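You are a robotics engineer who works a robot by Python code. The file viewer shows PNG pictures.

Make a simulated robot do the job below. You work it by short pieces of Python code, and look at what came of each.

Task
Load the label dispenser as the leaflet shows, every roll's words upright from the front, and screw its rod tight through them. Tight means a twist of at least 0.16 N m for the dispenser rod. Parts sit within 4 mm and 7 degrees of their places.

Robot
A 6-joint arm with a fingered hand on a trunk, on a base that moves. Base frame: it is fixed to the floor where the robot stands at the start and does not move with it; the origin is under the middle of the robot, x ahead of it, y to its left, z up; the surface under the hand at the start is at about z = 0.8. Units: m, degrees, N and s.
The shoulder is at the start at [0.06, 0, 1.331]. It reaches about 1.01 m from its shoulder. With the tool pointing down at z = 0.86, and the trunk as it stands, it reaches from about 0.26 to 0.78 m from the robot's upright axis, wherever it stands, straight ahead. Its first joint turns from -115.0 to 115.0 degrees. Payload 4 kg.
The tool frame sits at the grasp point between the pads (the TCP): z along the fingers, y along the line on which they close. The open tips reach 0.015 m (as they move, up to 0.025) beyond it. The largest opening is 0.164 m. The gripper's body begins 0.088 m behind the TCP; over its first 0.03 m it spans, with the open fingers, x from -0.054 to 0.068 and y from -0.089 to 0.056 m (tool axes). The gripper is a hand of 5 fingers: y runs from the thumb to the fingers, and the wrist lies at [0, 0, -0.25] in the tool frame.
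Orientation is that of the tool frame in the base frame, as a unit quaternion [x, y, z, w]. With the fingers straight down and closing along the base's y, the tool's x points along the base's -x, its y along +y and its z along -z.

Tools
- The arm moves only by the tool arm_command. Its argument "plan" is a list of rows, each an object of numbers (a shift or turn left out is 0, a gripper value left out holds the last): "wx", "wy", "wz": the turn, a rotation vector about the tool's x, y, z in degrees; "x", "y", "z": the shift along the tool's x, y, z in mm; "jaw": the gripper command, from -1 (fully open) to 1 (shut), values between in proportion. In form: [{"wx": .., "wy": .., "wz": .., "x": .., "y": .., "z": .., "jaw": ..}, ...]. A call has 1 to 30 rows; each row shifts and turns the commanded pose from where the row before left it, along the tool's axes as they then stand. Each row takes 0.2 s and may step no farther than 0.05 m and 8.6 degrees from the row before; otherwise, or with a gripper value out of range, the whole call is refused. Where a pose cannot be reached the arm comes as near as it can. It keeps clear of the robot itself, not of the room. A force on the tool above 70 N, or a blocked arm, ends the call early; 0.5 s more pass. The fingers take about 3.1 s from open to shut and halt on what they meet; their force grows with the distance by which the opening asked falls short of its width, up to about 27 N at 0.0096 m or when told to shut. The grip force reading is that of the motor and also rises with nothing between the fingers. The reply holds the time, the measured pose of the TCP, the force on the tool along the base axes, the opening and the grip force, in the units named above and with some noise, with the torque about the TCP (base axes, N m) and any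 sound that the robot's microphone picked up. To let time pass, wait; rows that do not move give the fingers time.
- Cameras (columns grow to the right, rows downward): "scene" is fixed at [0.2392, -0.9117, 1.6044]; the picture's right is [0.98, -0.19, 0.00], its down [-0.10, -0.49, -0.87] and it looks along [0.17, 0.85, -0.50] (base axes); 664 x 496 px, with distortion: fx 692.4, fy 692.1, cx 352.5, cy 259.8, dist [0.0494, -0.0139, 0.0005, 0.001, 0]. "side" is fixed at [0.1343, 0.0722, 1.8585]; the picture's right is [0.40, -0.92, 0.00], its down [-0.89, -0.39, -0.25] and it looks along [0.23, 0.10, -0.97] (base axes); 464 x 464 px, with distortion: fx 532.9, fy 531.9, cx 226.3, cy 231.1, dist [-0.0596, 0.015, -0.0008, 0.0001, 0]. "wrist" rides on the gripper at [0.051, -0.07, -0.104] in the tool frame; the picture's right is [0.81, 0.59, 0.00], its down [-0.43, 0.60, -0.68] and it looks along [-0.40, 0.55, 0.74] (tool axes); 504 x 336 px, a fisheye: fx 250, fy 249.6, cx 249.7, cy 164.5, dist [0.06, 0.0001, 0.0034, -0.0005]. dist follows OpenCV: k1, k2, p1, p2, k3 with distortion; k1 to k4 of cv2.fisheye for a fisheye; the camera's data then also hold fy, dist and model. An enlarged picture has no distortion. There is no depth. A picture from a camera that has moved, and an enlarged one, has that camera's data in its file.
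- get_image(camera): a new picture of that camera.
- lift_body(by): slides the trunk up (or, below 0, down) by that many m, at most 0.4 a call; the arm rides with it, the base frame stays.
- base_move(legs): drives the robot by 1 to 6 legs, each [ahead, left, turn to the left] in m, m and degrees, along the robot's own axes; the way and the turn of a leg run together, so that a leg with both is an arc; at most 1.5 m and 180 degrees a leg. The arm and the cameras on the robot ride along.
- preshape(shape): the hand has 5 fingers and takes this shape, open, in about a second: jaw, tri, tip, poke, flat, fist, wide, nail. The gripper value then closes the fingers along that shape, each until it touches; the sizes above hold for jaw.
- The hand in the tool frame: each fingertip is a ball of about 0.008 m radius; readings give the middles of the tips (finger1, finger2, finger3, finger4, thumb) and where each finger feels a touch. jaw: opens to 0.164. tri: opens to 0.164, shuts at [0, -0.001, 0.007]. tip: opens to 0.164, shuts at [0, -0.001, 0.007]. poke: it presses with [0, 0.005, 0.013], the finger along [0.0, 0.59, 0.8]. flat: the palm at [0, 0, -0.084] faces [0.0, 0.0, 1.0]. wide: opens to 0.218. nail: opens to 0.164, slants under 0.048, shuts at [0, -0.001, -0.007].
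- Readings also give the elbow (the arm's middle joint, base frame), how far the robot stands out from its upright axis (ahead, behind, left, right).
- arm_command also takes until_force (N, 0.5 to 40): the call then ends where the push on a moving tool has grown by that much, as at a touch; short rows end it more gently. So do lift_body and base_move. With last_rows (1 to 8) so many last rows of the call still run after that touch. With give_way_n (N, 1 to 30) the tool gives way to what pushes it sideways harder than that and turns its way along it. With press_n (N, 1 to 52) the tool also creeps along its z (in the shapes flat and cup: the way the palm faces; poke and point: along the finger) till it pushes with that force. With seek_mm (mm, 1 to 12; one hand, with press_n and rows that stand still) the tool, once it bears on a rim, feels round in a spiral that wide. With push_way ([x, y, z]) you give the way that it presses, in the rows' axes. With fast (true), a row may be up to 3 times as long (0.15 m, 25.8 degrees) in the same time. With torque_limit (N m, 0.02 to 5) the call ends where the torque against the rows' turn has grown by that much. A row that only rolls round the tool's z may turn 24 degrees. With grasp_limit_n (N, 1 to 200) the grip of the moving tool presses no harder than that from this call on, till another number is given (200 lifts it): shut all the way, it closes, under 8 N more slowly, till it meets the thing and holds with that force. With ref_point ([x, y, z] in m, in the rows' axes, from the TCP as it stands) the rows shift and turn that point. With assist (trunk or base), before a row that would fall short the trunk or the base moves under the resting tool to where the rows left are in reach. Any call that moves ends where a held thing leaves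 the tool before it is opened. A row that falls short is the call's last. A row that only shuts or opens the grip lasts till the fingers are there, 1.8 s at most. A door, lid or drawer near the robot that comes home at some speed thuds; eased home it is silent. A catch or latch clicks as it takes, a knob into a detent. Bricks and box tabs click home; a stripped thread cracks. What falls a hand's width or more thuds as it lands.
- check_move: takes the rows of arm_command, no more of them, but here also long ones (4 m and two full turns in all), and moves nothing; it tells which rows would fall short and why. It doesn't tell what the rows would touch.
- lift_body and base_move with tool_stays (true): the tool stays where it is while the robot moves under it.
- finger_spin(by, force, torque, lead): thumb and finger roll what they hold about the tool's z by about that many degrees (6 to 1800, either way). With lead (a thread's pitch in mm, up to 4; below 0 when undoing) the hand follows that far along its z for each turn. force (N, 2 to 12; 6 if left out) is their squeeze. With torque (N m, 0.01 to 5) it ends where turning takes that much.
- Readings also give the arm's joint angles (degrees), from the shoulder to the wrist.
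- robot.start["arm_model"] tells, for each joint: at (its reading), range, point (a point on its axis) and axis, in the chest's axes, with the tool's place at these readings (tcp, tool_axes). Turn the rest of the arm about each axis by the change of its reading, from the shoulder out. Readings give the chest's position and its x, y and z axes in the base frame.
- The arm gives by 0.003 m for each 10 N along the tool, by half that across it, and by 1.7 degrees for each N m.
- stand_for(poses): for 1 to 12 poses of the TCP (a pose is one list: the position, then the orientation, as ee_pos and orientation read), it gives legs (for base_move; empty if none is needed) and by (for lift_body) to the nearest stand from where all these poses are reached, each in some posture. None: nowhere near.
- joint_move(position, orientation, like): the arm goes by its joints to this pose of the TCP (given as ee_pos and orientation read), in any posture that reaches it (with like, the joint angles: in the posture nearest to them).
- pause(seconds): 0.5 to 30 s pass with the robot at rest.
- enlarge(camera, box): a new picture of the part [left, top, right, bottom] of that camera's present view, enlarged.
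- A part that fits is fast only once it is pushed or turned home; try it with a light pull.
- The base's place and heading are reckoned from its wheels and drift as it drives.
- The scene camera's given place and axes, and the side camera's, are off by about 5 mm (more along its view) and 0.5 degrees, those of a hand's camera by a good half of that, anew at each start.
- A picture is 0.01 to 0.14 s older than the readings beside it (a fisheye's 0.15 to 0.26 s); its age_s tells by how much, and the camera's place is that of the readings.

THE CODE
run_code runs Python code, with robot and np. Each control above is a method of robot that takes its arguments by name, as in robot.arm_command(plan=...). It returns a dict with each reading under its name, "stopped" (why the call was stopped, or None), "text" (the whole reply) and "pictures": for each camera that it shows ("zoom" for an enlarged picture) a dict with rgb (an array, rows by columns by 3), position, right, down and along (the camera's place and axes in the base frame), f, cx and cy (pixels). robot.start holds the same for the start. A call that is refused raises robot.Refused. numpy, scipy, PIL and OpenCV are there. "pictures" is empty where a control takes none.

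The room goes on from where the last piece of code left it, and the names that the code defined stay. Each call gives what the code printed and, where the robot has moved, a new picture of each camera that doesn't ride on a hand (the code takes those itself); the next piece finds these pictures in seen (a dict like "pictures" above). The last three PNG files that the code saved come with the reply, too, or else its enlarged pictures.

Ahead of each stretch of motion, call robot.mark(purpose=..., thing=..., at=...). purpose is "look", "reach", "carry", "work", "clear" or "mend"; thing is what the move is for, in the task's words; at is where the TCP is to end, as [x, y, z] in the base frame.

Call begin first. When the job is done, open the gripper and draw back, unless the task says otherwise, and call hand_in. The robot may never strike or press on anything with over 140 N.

Request:
begin()

```text
The code runs in /workdir/runs/start0.
time: 0.0
ee_pos: [0.505, -0.0706, 1.1398]
orientation: [0.0, 1.0, -0.001, -0.001]
ft_force: [-0.4, 1.0, -0.2]
ft_torque: [-0.03, 0.0, 0.0]
gripper_width: 0.1642
grip_force: 0.1
shape: jaw
fingertips: [[0.0856, -0.0276, 0.0066], [0.0532, 0.0731, 0.0069], [-0.0534, 0.0726, 0.007], [-0.0848, -0.0281, 0.0073], [0.0004, -0.0898, 0.0066]]
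joint angles: [9.0, 17.3, 0.0, 119.3, 0.0, 43.4, -99.0]
elbow: [0.1977, -0.02, 1.6609]
trunk travel left (down, up): [-0.859, 0.131]
robot x, y, heading: [-0.0009, -0.0027, -0.3]
stands out: [0.601, 0.308, 0.308, 0.308]
chest position: [0.0007, 0.0012, 1.331]
chest axes: [[1.0, 0.0, -0.0012], [0.0, 1.0, -0.0006], [0.0012, 0.0006, 1.0]]
at 0 s; pictures: scene, side
```

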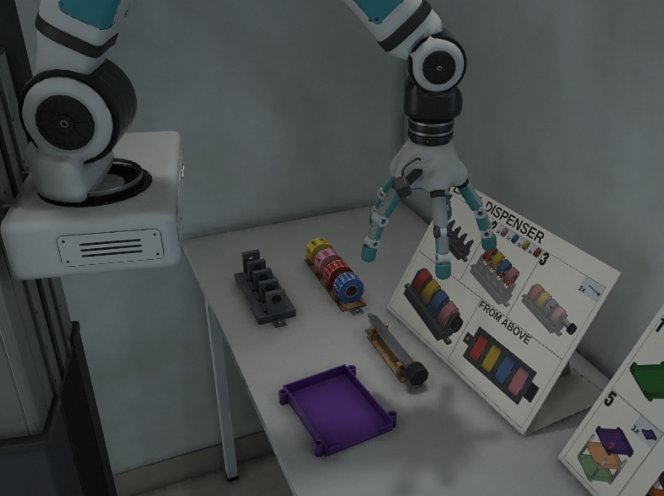

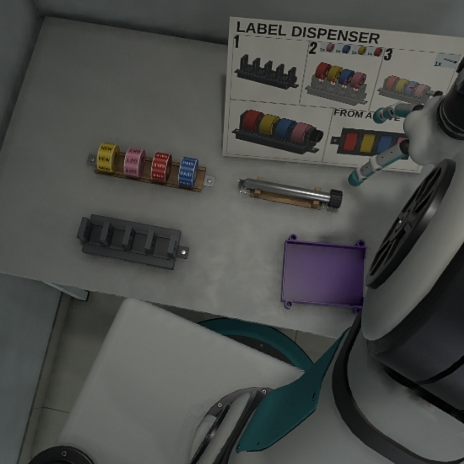

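```python
from PIL import Image
import json
print({k:(v if k not in('pictures',) else list(v)) for k,v in robot.start.items() if k!='text'})
def sv(rgb,name,gain=1.0):
    Image.fromarray(np.clip(rgb.astype(float)*gain,0,255).astype(np.uint8)).save(name)
def enl(cam,box,name=None,gain=1.5):
    r=robot.enlarge(camera=cam,box=box)
    p=r['pictures']['zoom']
    if name: sv(p['rgb'],name,gain)
    return p
a=enl('side',[215,10,464,180],'a.png')
b=enl('scene',[380,180,630,440],'b.png')
c=enl('side',[60,120,240,290],'c.png')
print({k:(v if k!='rgb' else v.shape) for k,v in a.items()})
```

```text
{'stopped': None, 'time': 0.0, 'ee_pos': [0.505, -0.0706, 1.1398], 'orientation': [0.0, 1.0, -0.001, -0.001], 'ft_force': [-0.4, 1.0, -0.2], 'ft_torque': [-0.03, 0.0, 0.0], 'gripper_width': 0.1642, 'grip_force': 0.1, 'shape': 'jaw', 'fingertips': [[0.0856, -0.0276, 0.0066], [0.0532, 0.0731, 0.0069], [-0.0534, 0.0726, 0.007], [-0.0848, -0.0281, 0.0073], [0.0004, -0.0898, 0.0066]], 'joint angles': [9.0, 17.3, 0.0, 119.3, 0.0, 43.4, -99.0], 'elbow': [0.1977, -0.02, 1.6609], 'trunk travel left (down, up)': [-0.859, 0.131], 'robot x, y, heading': [-0.0009, -0.0027, -0.3], 'stands out': [0.601, 0.308, 0.308, 0.308], 'chest position': [0.0007, 0.0012, 1.331], 'chest axes': [[1.0, 0.0, -0.0012], [0.0, 1.0, -0.0006], [0.0012, 0.0006, 1.0]], 'pictures': ['scene', 'wrist', 'side'], 'arm_model': {'at': [9.05, 17.27, 0.0, 119.32, -0.01, 43.4, -99.04], 'range': [[-112.0, 112.0], [-18.0, 155.0], [0.0, 0.0], [2.0, 147.0], [-164.0, 164.0], [-81.0, 81.0], [-172.0, 172.0]], 'point': [[0.0585, -0.0007, -0.0996], [0.0584, -0.0008, 0.0004], [0.0893, -0.0058, 0.1015], [0.1981, -0.0233, 0.3258], [0.314, -0.0417, 0.2588], [0.5007, -0.0713, 0.0593], [0.5008, -0.0713, -0.0107]], 'axis': [[0.0012, 0.0006, -1.0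], [0.1573, 0.9876, 0.0008], [0.0, 0.0, 0.0], [0.1573, 0.9876, 0.0008], [0.6795, -0.1076, -0.7258], [0.1572, 0.9876, 0.0007], [0.0013, 0.0005, -1.0]], 'slides': [False, False, False, False, False, False, False], 'tcp': [0.5011, -0.0712, -0.1907], 'tool_axes': [[-1.0, 0.0, -0.0013], [0.0, 1.0, 0.0005], [0.0013, 0.0005, -1.0]]}}
{'position': array([0.1343, 0.0722, 1.8585]), 'right': array([ 0.4009, -0.9161,  0.    ]), 'down': array([-0.886 , -0.3877, -0.2542]), 'along': array([ 0.2328,  0.1019, -0.9672]), 'f': 973.6, 'cx': 20.8, 'cy': 446.1, 'age_s': 0.04, 'rgb': (464, 464, 3)}
at 0 s; pictures: a.png, b.png, c.png
```

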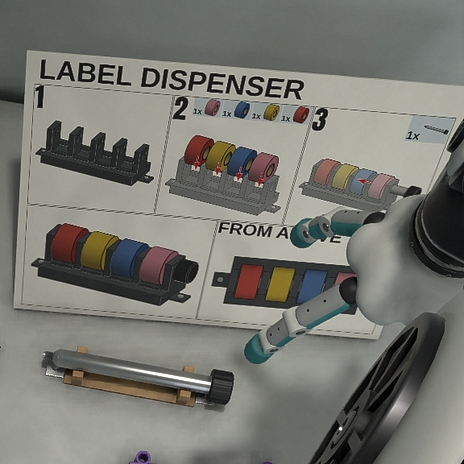

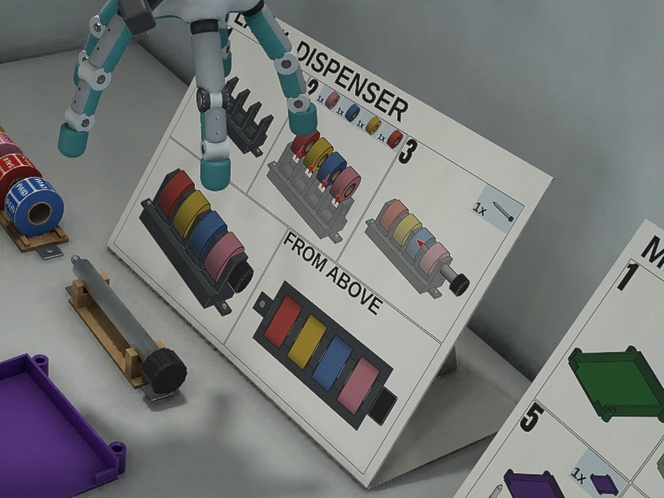

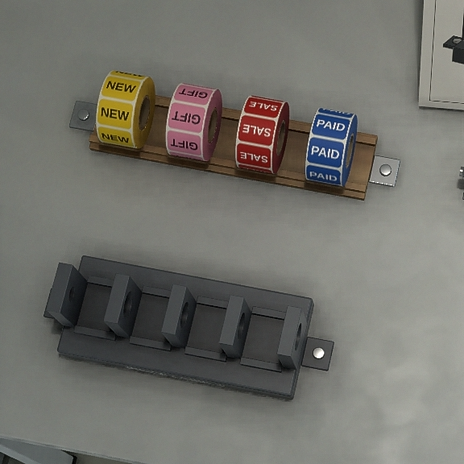

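```python
P={}
P['s_disp']=enl('side',[70,185,195,310],'a.png',1.8)
P['s_rolls']=enl('side',[85,105,220,240],'b.png',1.8)
P['s_rod']=enl('side',[230,135,350,255],'c.png',1.8)
```

```text
at 0 s; pictures: a.png, b.png, c.png
```

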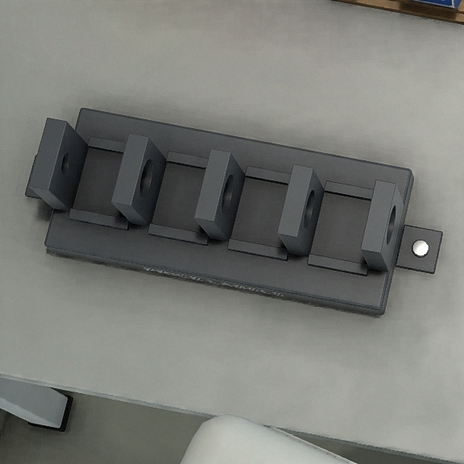

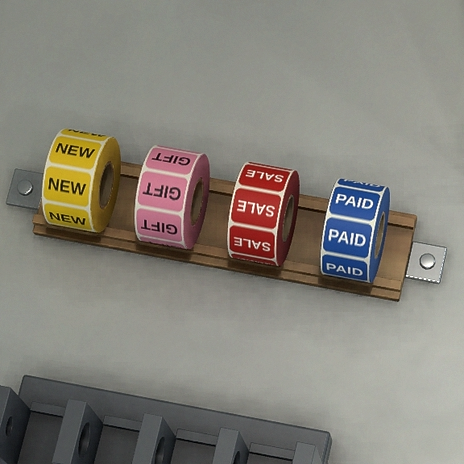

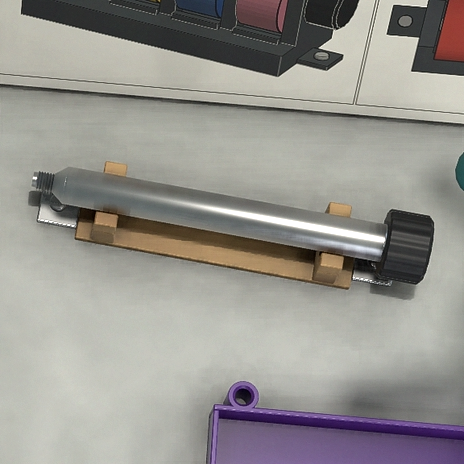

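```python
P['c_disp']=enl('scene',[210,240,330,335],'a.png',2)
P['c_rolls']=enl('scene',[280,230,390,320],'b.png',2)
P['c_rod']=enl('scene',[340,305,455,400],'c.png',2)
for k in P: print(k,{kk:(v if kk!='rgb' else v.shape) for kk,v in P[k].items()})
```

```text
s_disp {'position': array([0.1343, 0.0722, 1.8585]), 'right': array([ 0.4009, -0.9161,  0.    ]), 'down': array([-0.886 , -0.3877, -0.2542]), 'along': array([ 0.2328,  0.1019, -0.9672]), 'f': 1960.9, 'cx': 579.0, 'cy': 170.8, 'age_s': 0.04, 'rgb': (464, 464, 3)}
s_rolls {'position': array([0.1343, 0.0722, 1.8585]), 'right': array([ 0.4009, -0.9161,  0.    ]), 'down': array([-0.886 , -0.3877, -0.2542]), 'along': array([ 0.2328,  0.1019, -0.9672]), 'f': 1815.6, 'cx': 485.0, 'cy': 433.3, 'age_s': 0.04, 'rgb': (464, 464, 3)}
s_rod {'position': array([0.1343, 0.0722, 1.8585]), 'right': array([ 0.4009, -0.9161,  0.    ]), 'down': array([-0.886 , -0.3877, -0.2542]), 'along': array([ 0.2328,  0.1019, -0.9672]), 'f': 2047.6, 'cx': -14.1, 'cy': 371.3, 'age_s': 0.04, 'rgb': (464, 464, 3)}
c_disp {'position': array([ 0.2392, -0.9117,  1.6044]), 'right': array([ 0.9812, -0.1932,  0.    ]), 'down': array([-0.096 , -0.4875, -0.8679]), 'along': array([ 0.1677,  0.8515, -0.4968]), 'f': 3629.3, 'cx': 763.8, 'cy': 103.8, 'age_s': 0.029, 'rgb': (498, 664, 3)}
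c_rolls {'position': array([ 0.2392, -0.9117,  1.6044]), 'right': array([ 0.9812, -0.1932,  0.    ]), 'down': array([-0.096 , -0.4875, -0.8679]), 'along': array([ 0.1677,  0.8515, -0.4968]), 'f': 3829.0, 'cx': 428.8, 'cy': 164.8, 'age_s': 0.029, 'rgb': (498, 664, 3)}
c_rod {'position': array([ 0.2392, -0.9117,  1.6044]), 'right': array([ 0.9812, -0.1932,  0.    ]), 'down': array([-0.096 , -0.4875, -0.8679]), 'along': array([ 0.1677,  0.8515, -0.4968]), 'f': 3635.7, 'cx': 96.1, 'cy': -237.0, 'age_s': 0.029, 'rgb': (498, 664, 3)}
at 0 s; pictures: a.png, b.png, c.png
```

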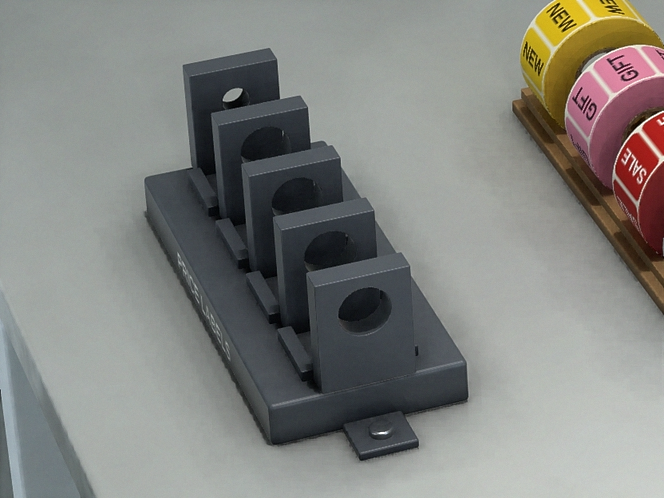

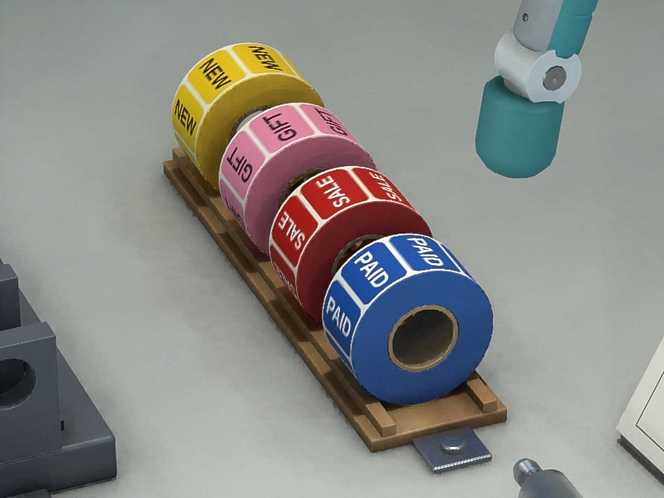

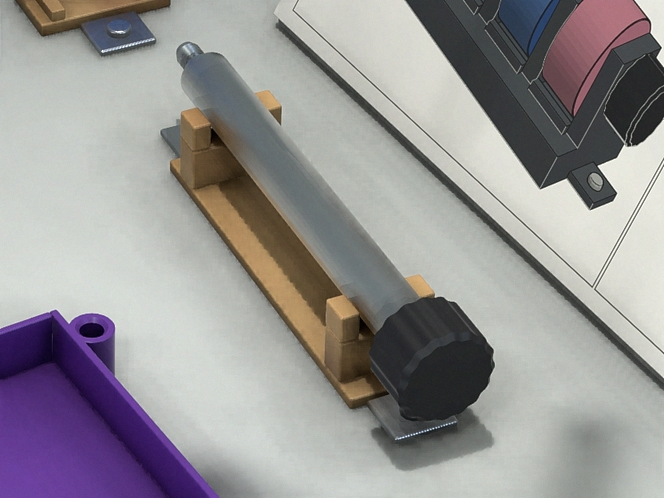

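```python
enl('side',[300,35,464,130],'a.png',1.6)
enl('side',[222,55,340,165],'b.png',1.6)
w=robot.get_image(camera='wrist')['pictures']['wrist']
Image.fromarray(w['rgb']).resize((1008,672),Image.LANCZOS).save('c.png')
print({kk:(v if kk!='rgb' else v.shape) for kk,v in w.items()})
```

```text
{'position': array([ 0.453 , -0.1402,  1.2429]), 'right': array([-8.090e-01,  5.877e-01,  1.000e-04]), 'down': array([0.4335, 0.5967, 0.6753]), 'along': array([ 0.3969,  0.5464, -0.7375]), 'f': 250.0, 'cx': 249.7, 'cy': 164.5, 'fy': 249.6, 'dist': array([ 0.06  ,  0.0001,  0.0034, -0.0005]), 'model': 'fisheye', 'age_s': 0.213, 'rgb': (336, 504, 3)}
at 0 s; pictures: a.png, b.png, c.png
```

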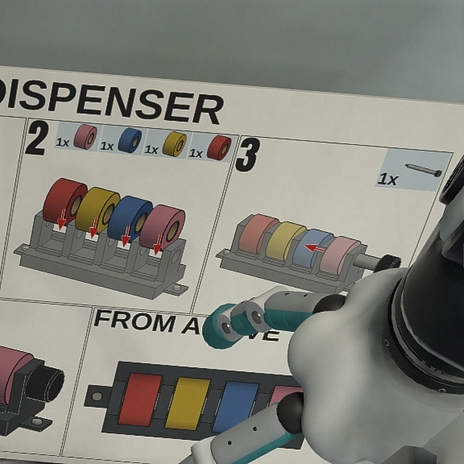

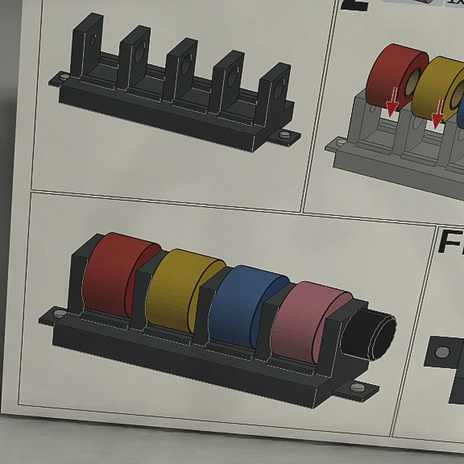

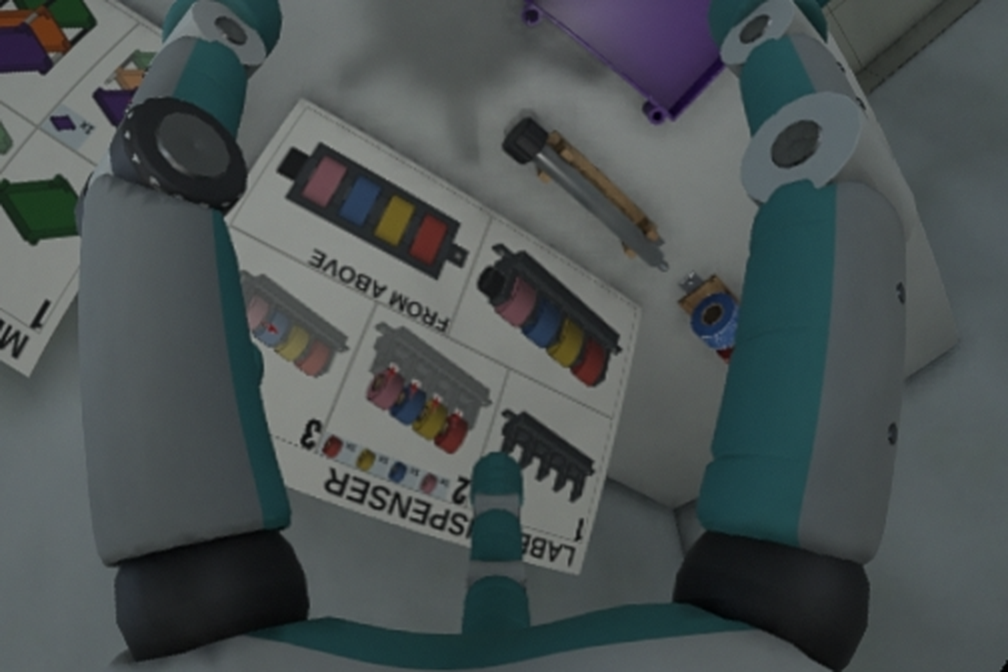

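```python
np.set_printoptions(precision=4,suppress=True,linewidth=150)
def ray(p,u,v):
    if p.get('model')=='fisheye':
        import cv2
        K=np.array([[p['f'],0,p['cx']],[0,p['fy'],p['cy']],[0,0,1]])
        xy=cv2.fisheye.undistortPoints(np.array([[[u,v]]],float),K,np.array(p['dist'],float)).ravel()
    elif 'dist' in p:
        import cv2
        K=np.array([[p['f'],0,p['cx']],[0,p['fy'],p['cy']],[0,0,1]])
        xy=cv2.undistortPoints(np.array([[[u,v]]],float),K,np.array(p['dist'],float)).ravel()
    else: xy=[(u-p['cx'])/p['f'],(v-p['cy'])/p['f']]
    d=p['along']+xy[0]*p['right']+xy[1]*p['down']
    return np.array(p['position']),d/np.linalg.norm(d)
def tri(*obs):
    A=np.zeros((3,3));b=np.zeros(3);R=[ray(*o) for o in obs]
    for o,d in R:
        M=np.eye(3)-np.outer(d,d);A+=M;b+=M@o
    X=np.linalg.solve(A,b)
    return X,[round(1000*np.linalg.norm(np.cross(X-o,d)),1) for o,d in R]
def onz(p,u,v,z):
    o,d=ray(p,u,v);return o+d*(z-o[2])/d[2]
def proj(p,X):
    X=np.atleast_2d(X)-p['position']
    x=X@p['right']/(X@p['along']);y=X@p['down']/(X@p['along'])
    if p.get('model')=='fisheye':
        r=np.hypot(x,y);th=np.arctan(r);k=p['dist']
        td=th*(1+k[0]*th**2+k[1]*th**4+k[2]*th**6+k[3]*th**8)
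        x=x*td/r;y=y*td/r
    elif 'dist' in p:
        k1,k2,p1,p2,k3=p['dist'];r2=x*x+y*y;s=1+k1*r2+k2*r2**2+k3*r2**3
        x,y=x*s+2*p1*x*y+p2*(r2+2*x*x),y*s+p1*(r2+2*y*y)+2*p2*x*y
    return np.c_[p['cx']+p['f']*x,p['cy']+p.get('fy',p['f'])*y]
pts={'w5fl':((307,268),(360,249)),'w5bl':((403,252),(375,181)),'w5br':((411,266),(396,184)),'w5fr':((314,284),(381,252)),
'w1fl':((183,64),(30,187)),'w1bl':((271,49),(48,118)),'w1br':((277,60),(68,121)),'w1fr':((189,76),(50,190)),
'screw':((381,430),(421,248)),'base_fr':((269,407),(383,309)),'base_br':((467,362),(412,171)),'base_fl':((145,178),(45,245))}
for k,(a,b) in pts.items(): print(k,*tri((P['c_disp'],*a),(P['s_disp'],*b)))
print('rack screw',*tri((P['c_rolls'],454,444),(P['s_rolls'],428,261)))
print('rack corner fr',*tri((P['c_rolls'],372,441),(P['s_rolls'],401,297)))
print('rack corner br',*tri((P['c_rolls'],507,411),(P['s_rolls'],417,215)))
print('blue hole',*tri((P['c_rolls'],423,338),(P['s_rolls'],379,235)))
print('rod tip',*tri((P['c_rod'],185,50),(P['s_rod'],34,181)))
print('knob',*tri((P['c_rod'],447,377),(P['s_rod'],428,250)))
```

```text
w5fl [0.2918 0.2642 0.8656] [np.float64(2.3), np.float64(2.3)]
w5bl [0.3288 0.2731 0.8626] [np.float64(2.7), np.float64(2.7)]
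w5br [0.3312 0.2623 0.8629] [np.float64(2.2), np.float64(2.2)]
w5fr [0.2941 0.2536 0.865 ] [np.float64(1.7), np.float64(1.7)]
w1fl [0.2538 0.4372 0.8635] [np.float64(3.3), np.float64(3.3)]
w1bl [0.2912 0.4468 0.8614] [np.float64(3.1), np.float64(3.1)]
w1br [0.2934 0.4361 0.8618] [np.float64(2.6), np.float64(2.6)]
w1fr [0.2561 0.4269 0.8633] [np.float64(2.8), np.float64(2.8)]
screw [0.3153 0.2461 0.8004] [np.float64(1.6), np.float64(1.6)]
base_fr [0.2737 0.2483 0.8153] [np.float64(1.4), np.float64(1.4)]
base_br [0.3511 0.2668 0.8133] [np.float64(2.2), np.float64(2.2)]
base_fl [0.2338 0.433  0.8127] [np.float64(3.0), np.float64(3.0)]
rack screw [0.4782 0.2606 0.7979] [np.float64(1.6), np.float64(1.6)]
rack corner fr [0.4486 0.2658 0.8001] [np.float64(0.8), np.float64(0.8)]
rack corner br [0.503  0.2794 0.7976] [np.float64(1.3), np.float64(1.3)]
blue hole [0.4719 0.2892 0.828 ] [np.float64(1.7), np.float64(1.7)]
rod tip [0.4909 0.1996 0.8267] [np.float64(1.6), np.float64(1.6)]
knob [ 0.5363 -0.0067  0.8287] [np.float64(0.2), np.float64(0.2)]
at 0 s; pictures: none, as the robot has not moved
```

```python
from scipy.spatial.transform import Rotation as Rot
import cv2
def enl_avg(cam,box,n=6):
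    ps=[robot.enlarge(camera=cam,box=box)['pictures']['zoom'] for _ in range(n)]
    p=dict(ps[0]);p['rgb']=np.mean([q['rgb'].astype(float) for q in ps],0);p['cam']=cam
    return p
def show(p,name,gain=1.8,scale=2,marks=None,gamma=1.0,crop=None):
    im=np.clip(255*(p['rgb']*gain/255.)**gamma,0,255).astype(np.uint8)
    im=cv2.resize(im,None,fx=scale,fy=scale,interpolation=cv2.INTER_CUBIC)
    if marks is not None:
        for u,v in marks:
            cv2.circle(im,(int(round((u+.5)*scale-.5)),int(round((v+.5)*scale-.5))),1,(0,255,0),-1)
    if crop is not None:
        im=im[crop[1]*scale:crop[3]*scale,crop[0]*scale:crop[2]*scale]
    Image.fromarray(im).save(name)
def Rt(r): return Rot.from_quat(r['orientation']).as_matrix()
def tips(r): return np.array(r['ee_pos'])+np.array(r['fingertips'])@Rt(r).T
st=robot.start
P['c_hand0']=enl_avg('scene',[350,170,510,290])
P['s_hand0']=enl_avg('side',[335,85,445,195])
show(P['c_hand0'],'a.png',1.8,1,proj(P['c_hand0'],tips(st)))
show(P['s_hand0'],'b.png',1.8,2,proj(P['s_hand0'],tips(st)))
print(proj(P['c_hand0'],tips(st)),proj(P['s_hand0'],tips(st)))
W0=st['pictures']['wrist']
print(proj(W0,tips(st)))
for nm,uv in dict(fl=(283,302),bl=(285,240),br=(364,247),fr=(362,310)).items(): print('tray',nm,onz(st['pictures']['side'],*uv,0.82))
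for uv in [(0,273),(200,313),(330,340)]: print('edge',onz(st['pictures']['side'],*uv,0.797))
for uv in [(223,156),(340,164)]: print('leaflet',onz(st['pictures']['side'],*uv,0.797))
print('leaf top',tri((st['pictures']['side'],230,16),(st['pictures']['scene'],461,181)))
```

```text
[[ 70.4375 357.0459]
 [ 99.0928 216.7034]
 [379.7594 193.0862]
 [556.2992 313.159 ]
 [372.0217 425.7931]] [[342.0195 605.1542]
 [ 96.8989 412.3448]
 [199.066  158.3202]
 [492.1803 187.9605]
 [589.7824 457.7433]]
[[370.1149  17.4148]
 [374.1254 179.5909]
 [247.6211 232.6588]
 [123.2715 178.2813]
 [125.599   17.4162]]
tray fl [0.2974 0.0229 0.82  ]
tray bl [0.4145 0.0662 0.82  ]
tray br [ 0.4647 -0.0848  0.82  ]
tray fr [ 0.3443 -0.1246  0.82  ]
edge [0.1235 0.5713 0.797 ]
edge [0.2148 0.1644 0.797 ]
edge [ 0.2684 -0.0913  0.797 ]
leaflet [0.5395 0.2573 0.797 ]
leaflet [0.6233 0.0209 0.797 ]
leaf top (array([0.6992, 0.3108, 1.0474]), [np.float64(3.4), np.float64(3.4)])
at 0 s; pictures: a.png, b.png
```

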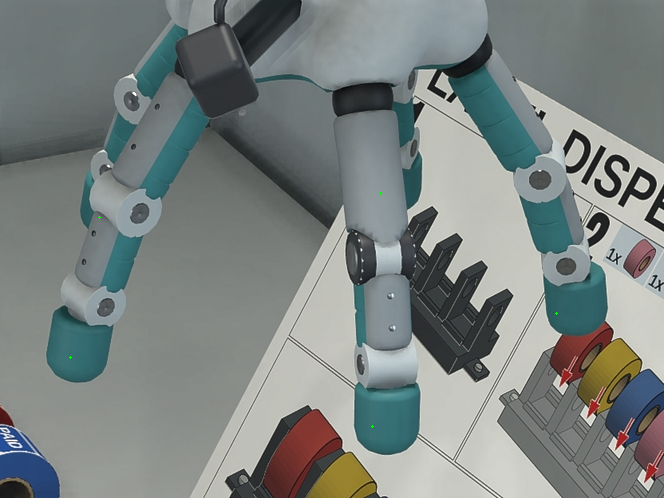

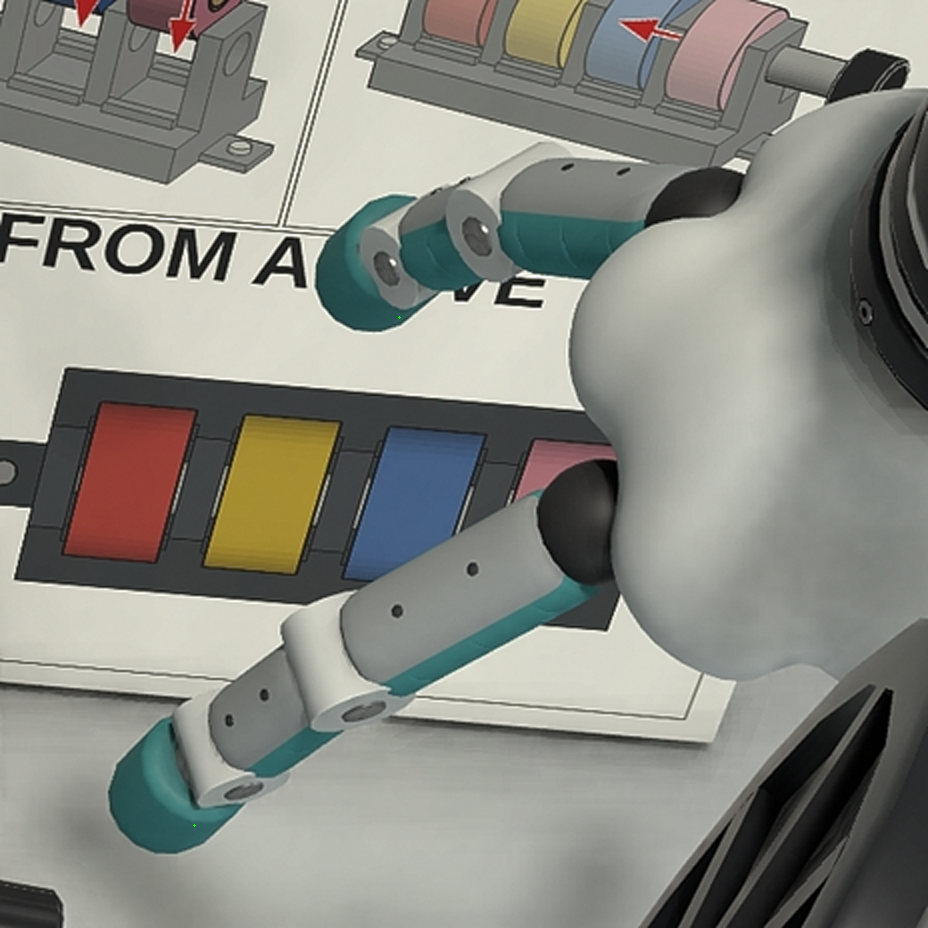

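```python
robot.mark(purpose='reach',thing='red roll',at=[0.462,0.345,0.835])
r=robot.preshape(shape='tip')
print(r['text'])
P['c_hand1']=enl_avg('scene',[335,150,535,300],3)
show(P['c_hand1'],'a.png',1.8,1,proj(P['c_hand1'],tips(r)))
w=robot.get_image(camera='wrist')['pictures']['wrist'];W1=w
show(w,'b.png',1.5,2,proj(w,tips(r)))
```

```text
time: 0.9
ee_pos: [0.5051, -0.0707, 1.1399]
orientation: [0.0, 1.0, -0.002, -0.001]
ft_force: [-0.5, -0.5, -0.5]
ft_torque: [0.02, 0.01, 0.01]
gripper_width: 0.1642
grip_force: 0.1
shape: tip
fingertips: [[0.112, -0.0362, -0.01], [0.0532, 0.0731, 0.0069], [-0.0534, 0.0726, 0.007], [-0.1116, -0.036, -0.0101], [0.0004, -0.0898, 0.0066]]
joint angles: [9.0, 17.3, 0.0, 119.2, -0.1, 43.5, -99.0]
elbow: [0.1977, -0.02, 1.6609]
trunk travel left (down, up): [-0.859, 0.131]
robot x, y, heading: [-0.0009, -0.0027, -0.3]
stands out: [0.629, 0.308, 0.308, 0.308]
chest position: [0.0007, 0.0012, 1.331]
chest axes: [[1.0, 0.0, -0.0012], [0.0, 1.0, -0.0006], [0.0012, 0.0006, 1.0]]
at 1 s; pictures: scene, side, a.png, b.png
```

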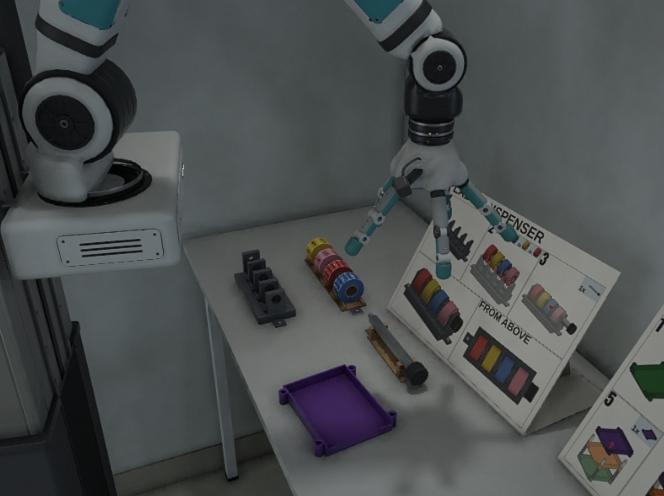

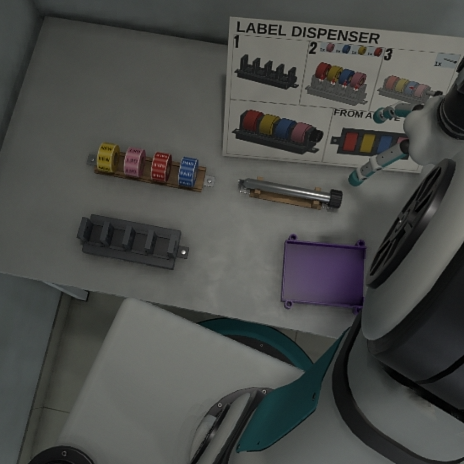

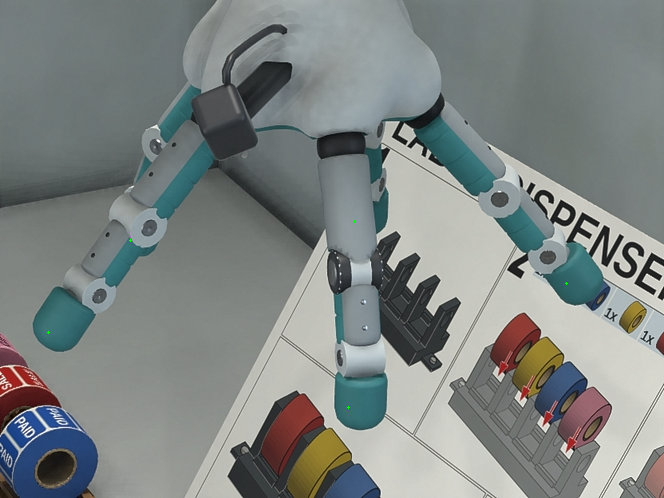

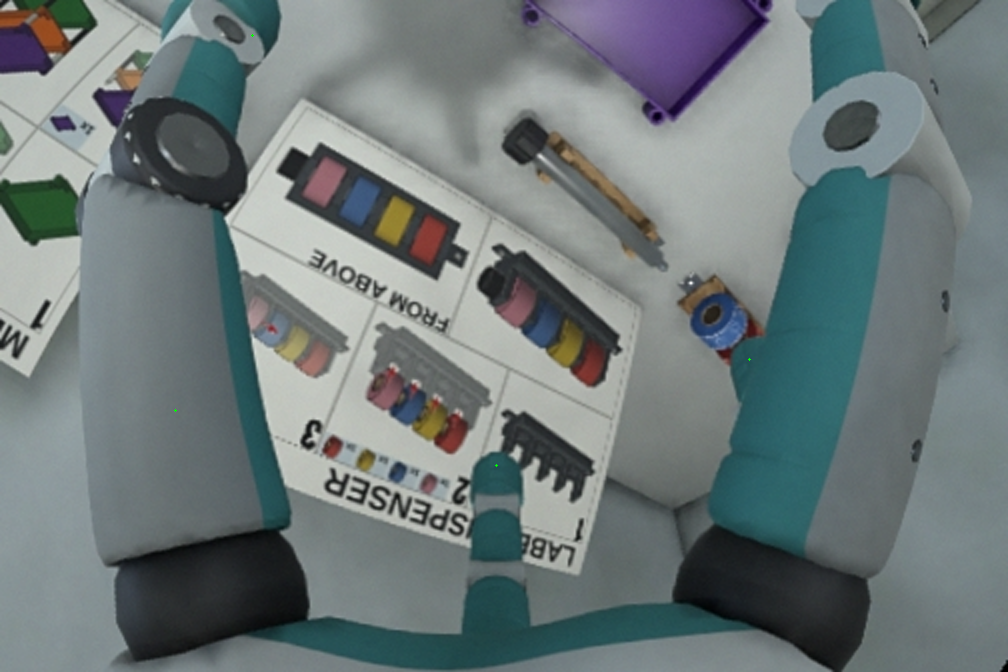

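```python
P['s_r1']=enl_avg('side',[85,120,162,197]);P['s_r2']=enl_avg('side',[140,132,217,209])
P['c_r']=enl_avg('scene',[280,232,390,315])
show(P['s_r1'],'a.png',1.9,2);show(P['s_r2'],'b.png',1.9,2);show(P['c_r'],'c.png',2.1,2)
```

```text
at 1 s; pictures: a.png, b.png, c.png
```

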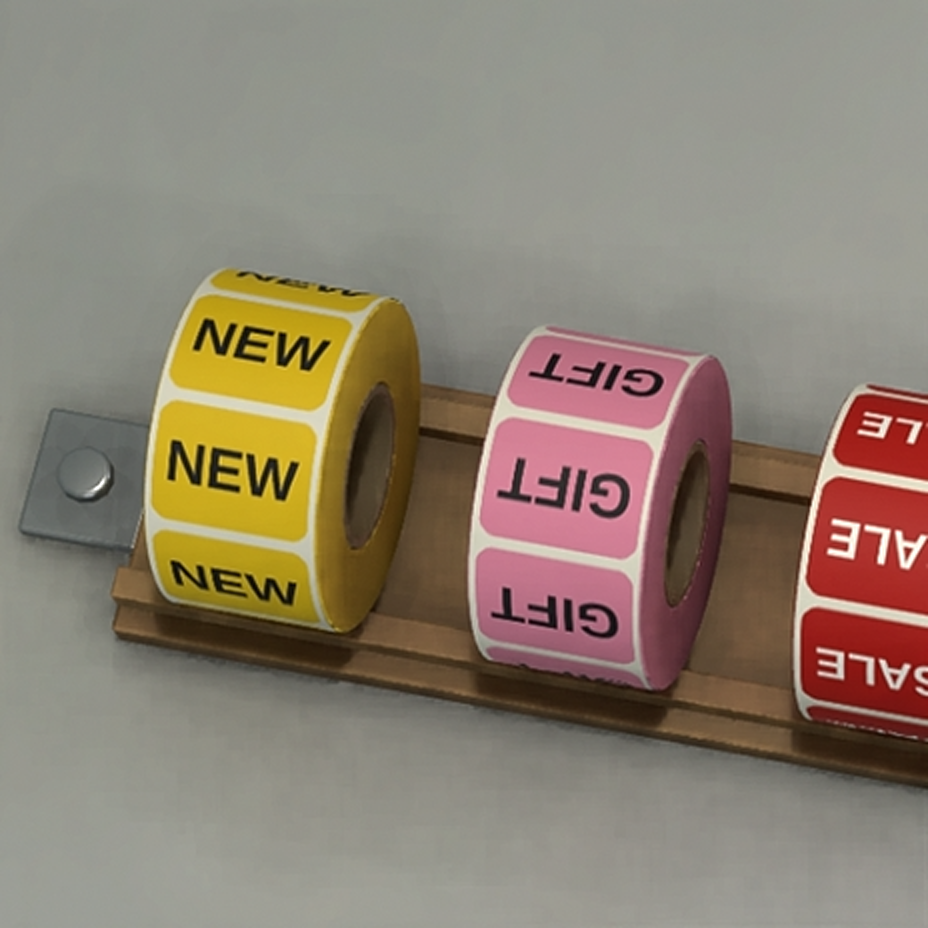

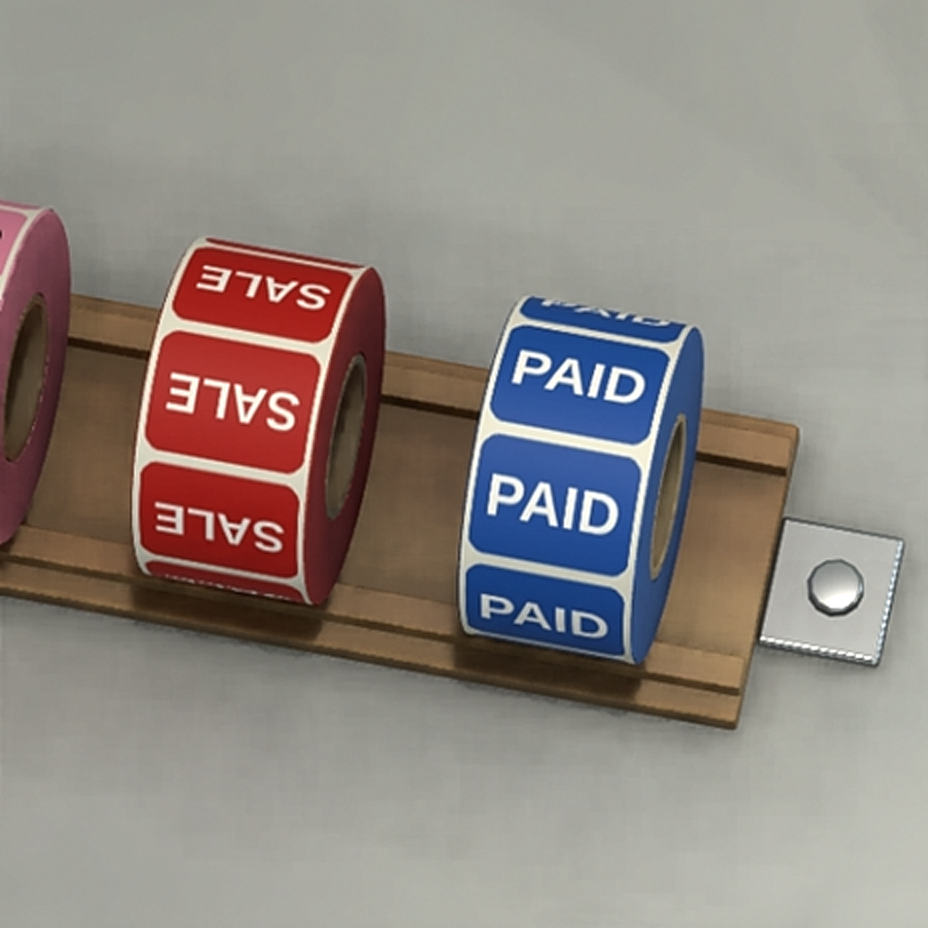

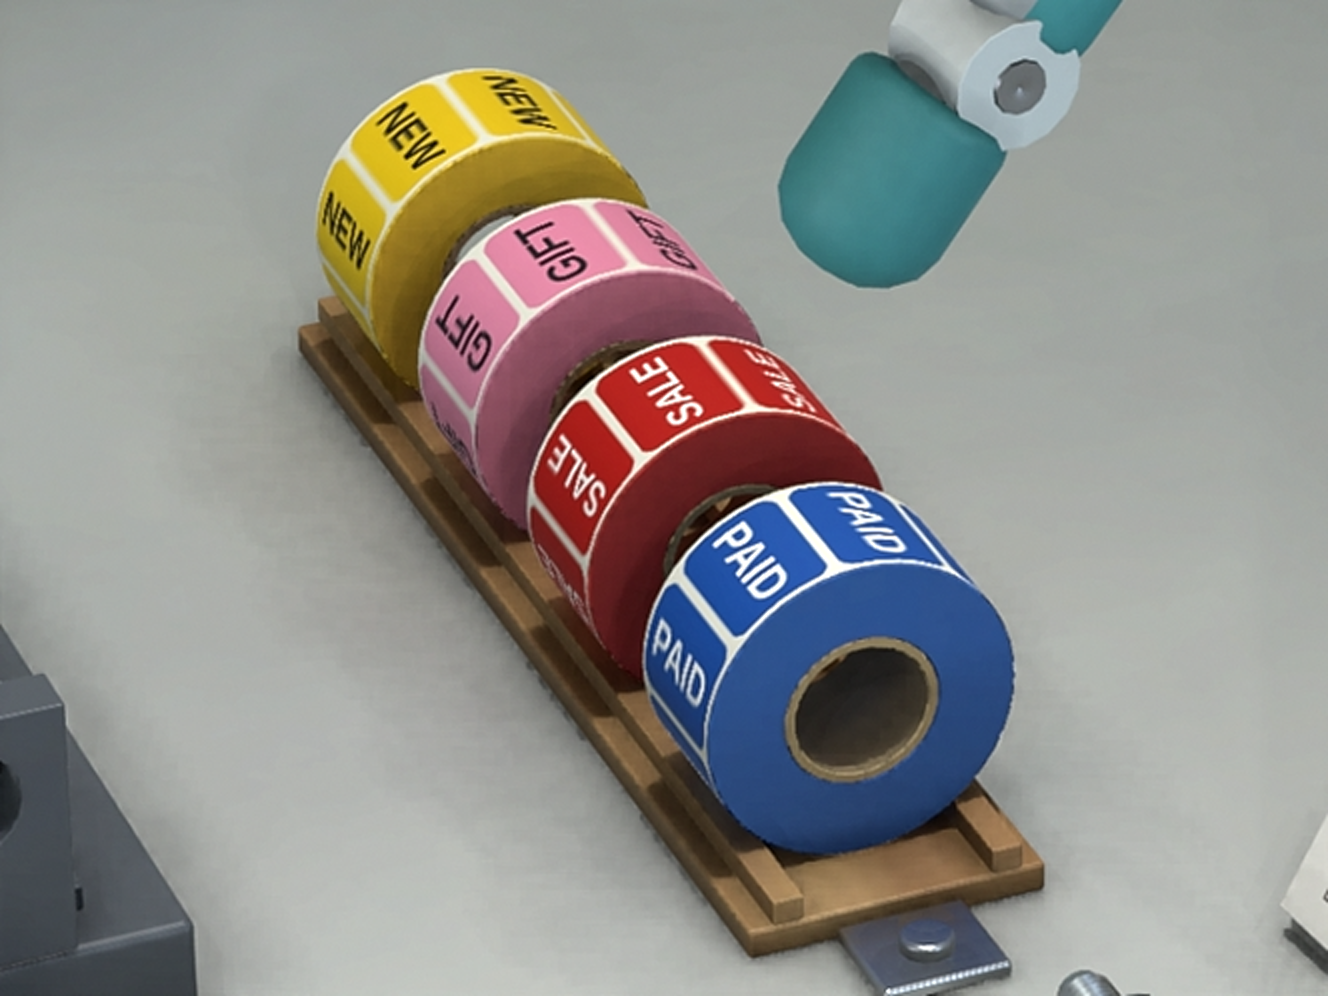

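```python
P['s_d1']=enl_avg('side',[72,200,149,277]);P['s_d2']=enl_avg('side',[118,205,195,282])
P['c_d']=enl_avg('scene',[212,246,322,329])
show(P['s_d1'],'a.png',2.6,2);show(P['s_d2'],'b.png',2.6,2);show(P['c_d'],'c.png',2.9,2)
```

```text
at 1 s; pictures: a.png, b.png, c.png
```

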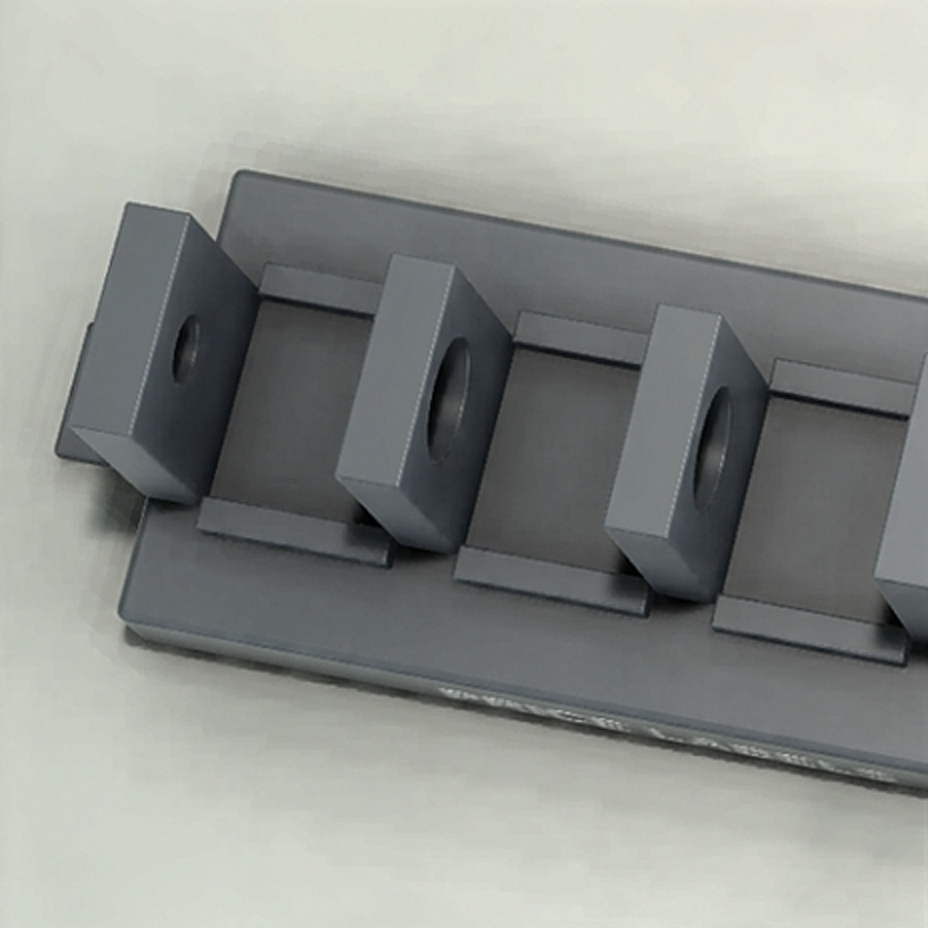

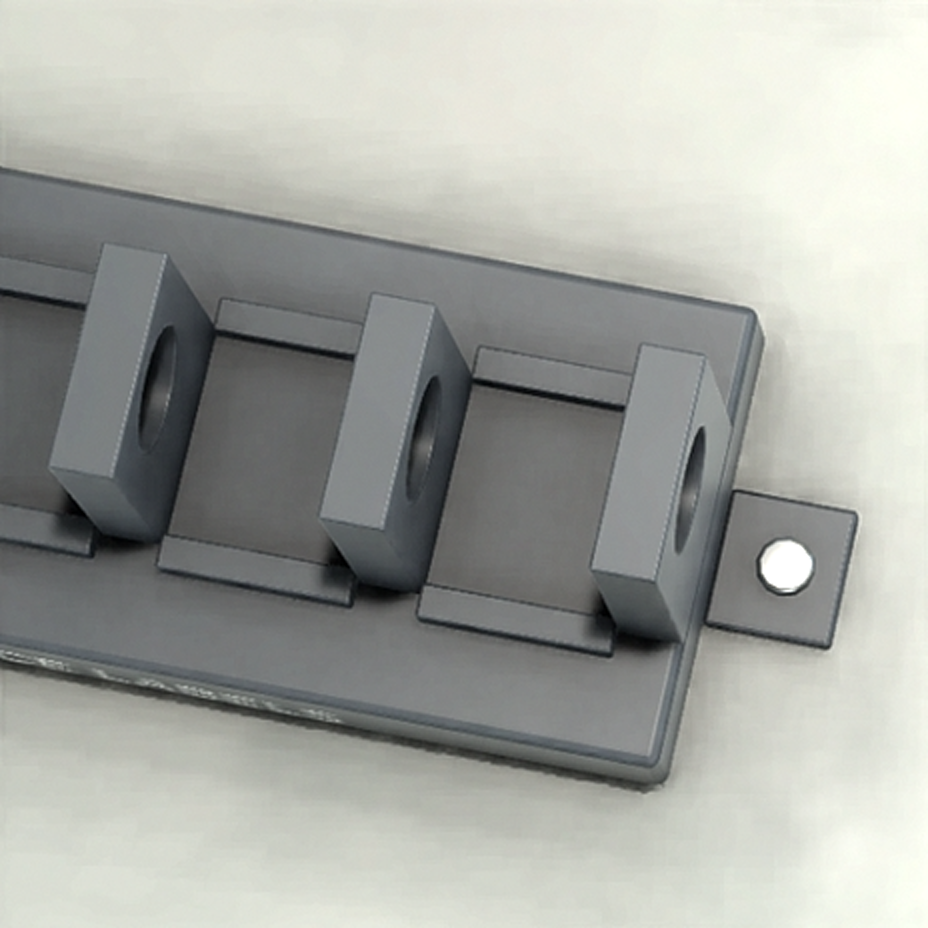

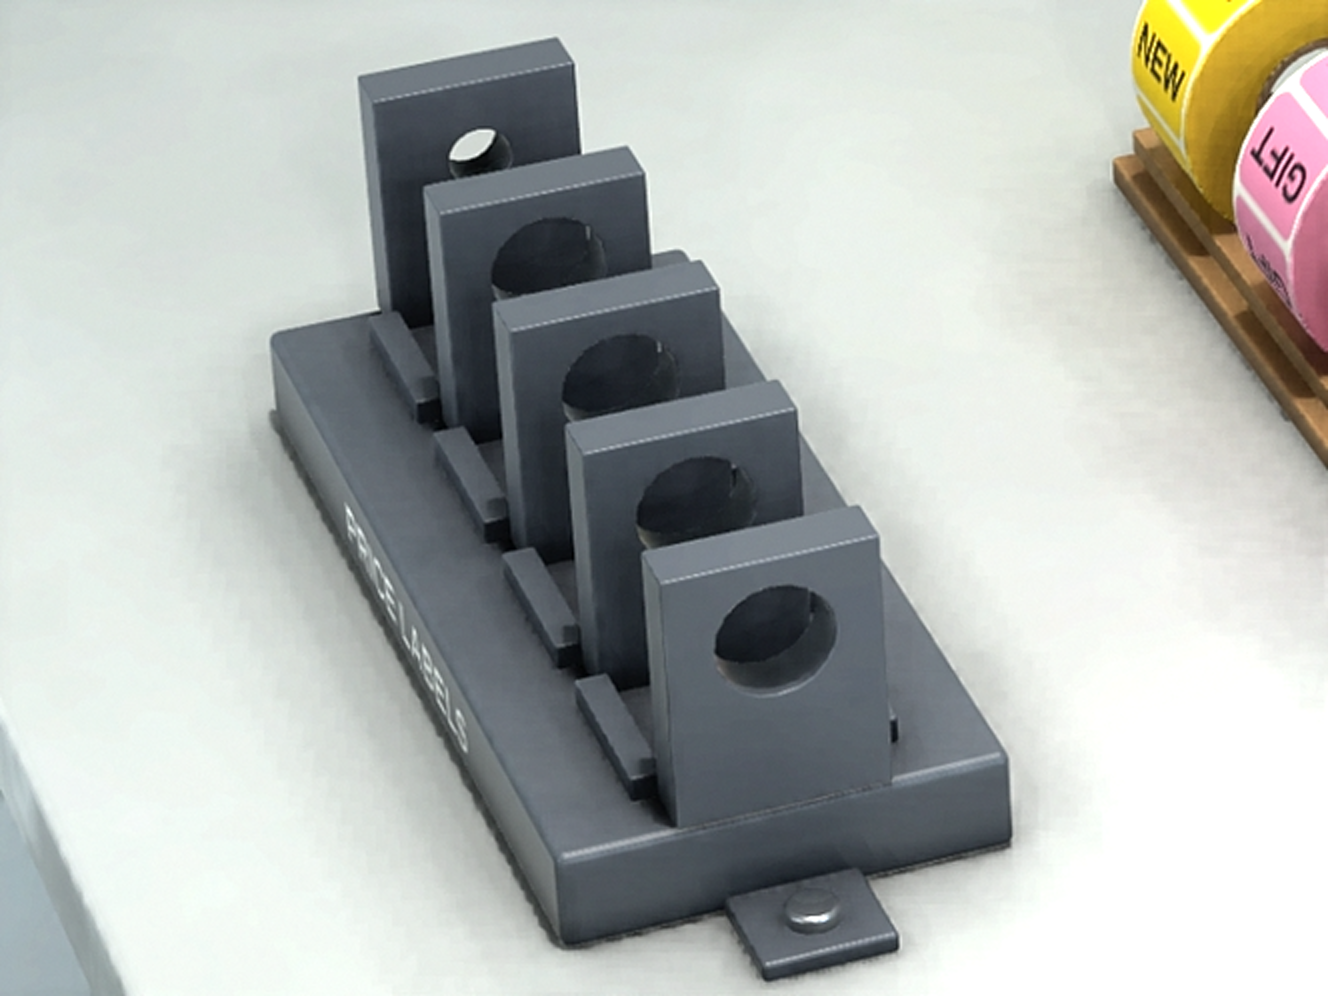

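```python
P['s_o1']=enl_avg('side',[200,150,277,227]);P['s_o2']=enl_avg('side',[275,155,352,232])
P['c_o']=enl_avg('scene',[340,308,455,395])
show(P['s_o1'],'a.png',1.9,2);show(P['s_o2'],'b.png',1.9,2);show(P['c_o'],'c.png',2.2,2)
```

```text
at 1 s; pictures: a.png, b.png, c.png
```

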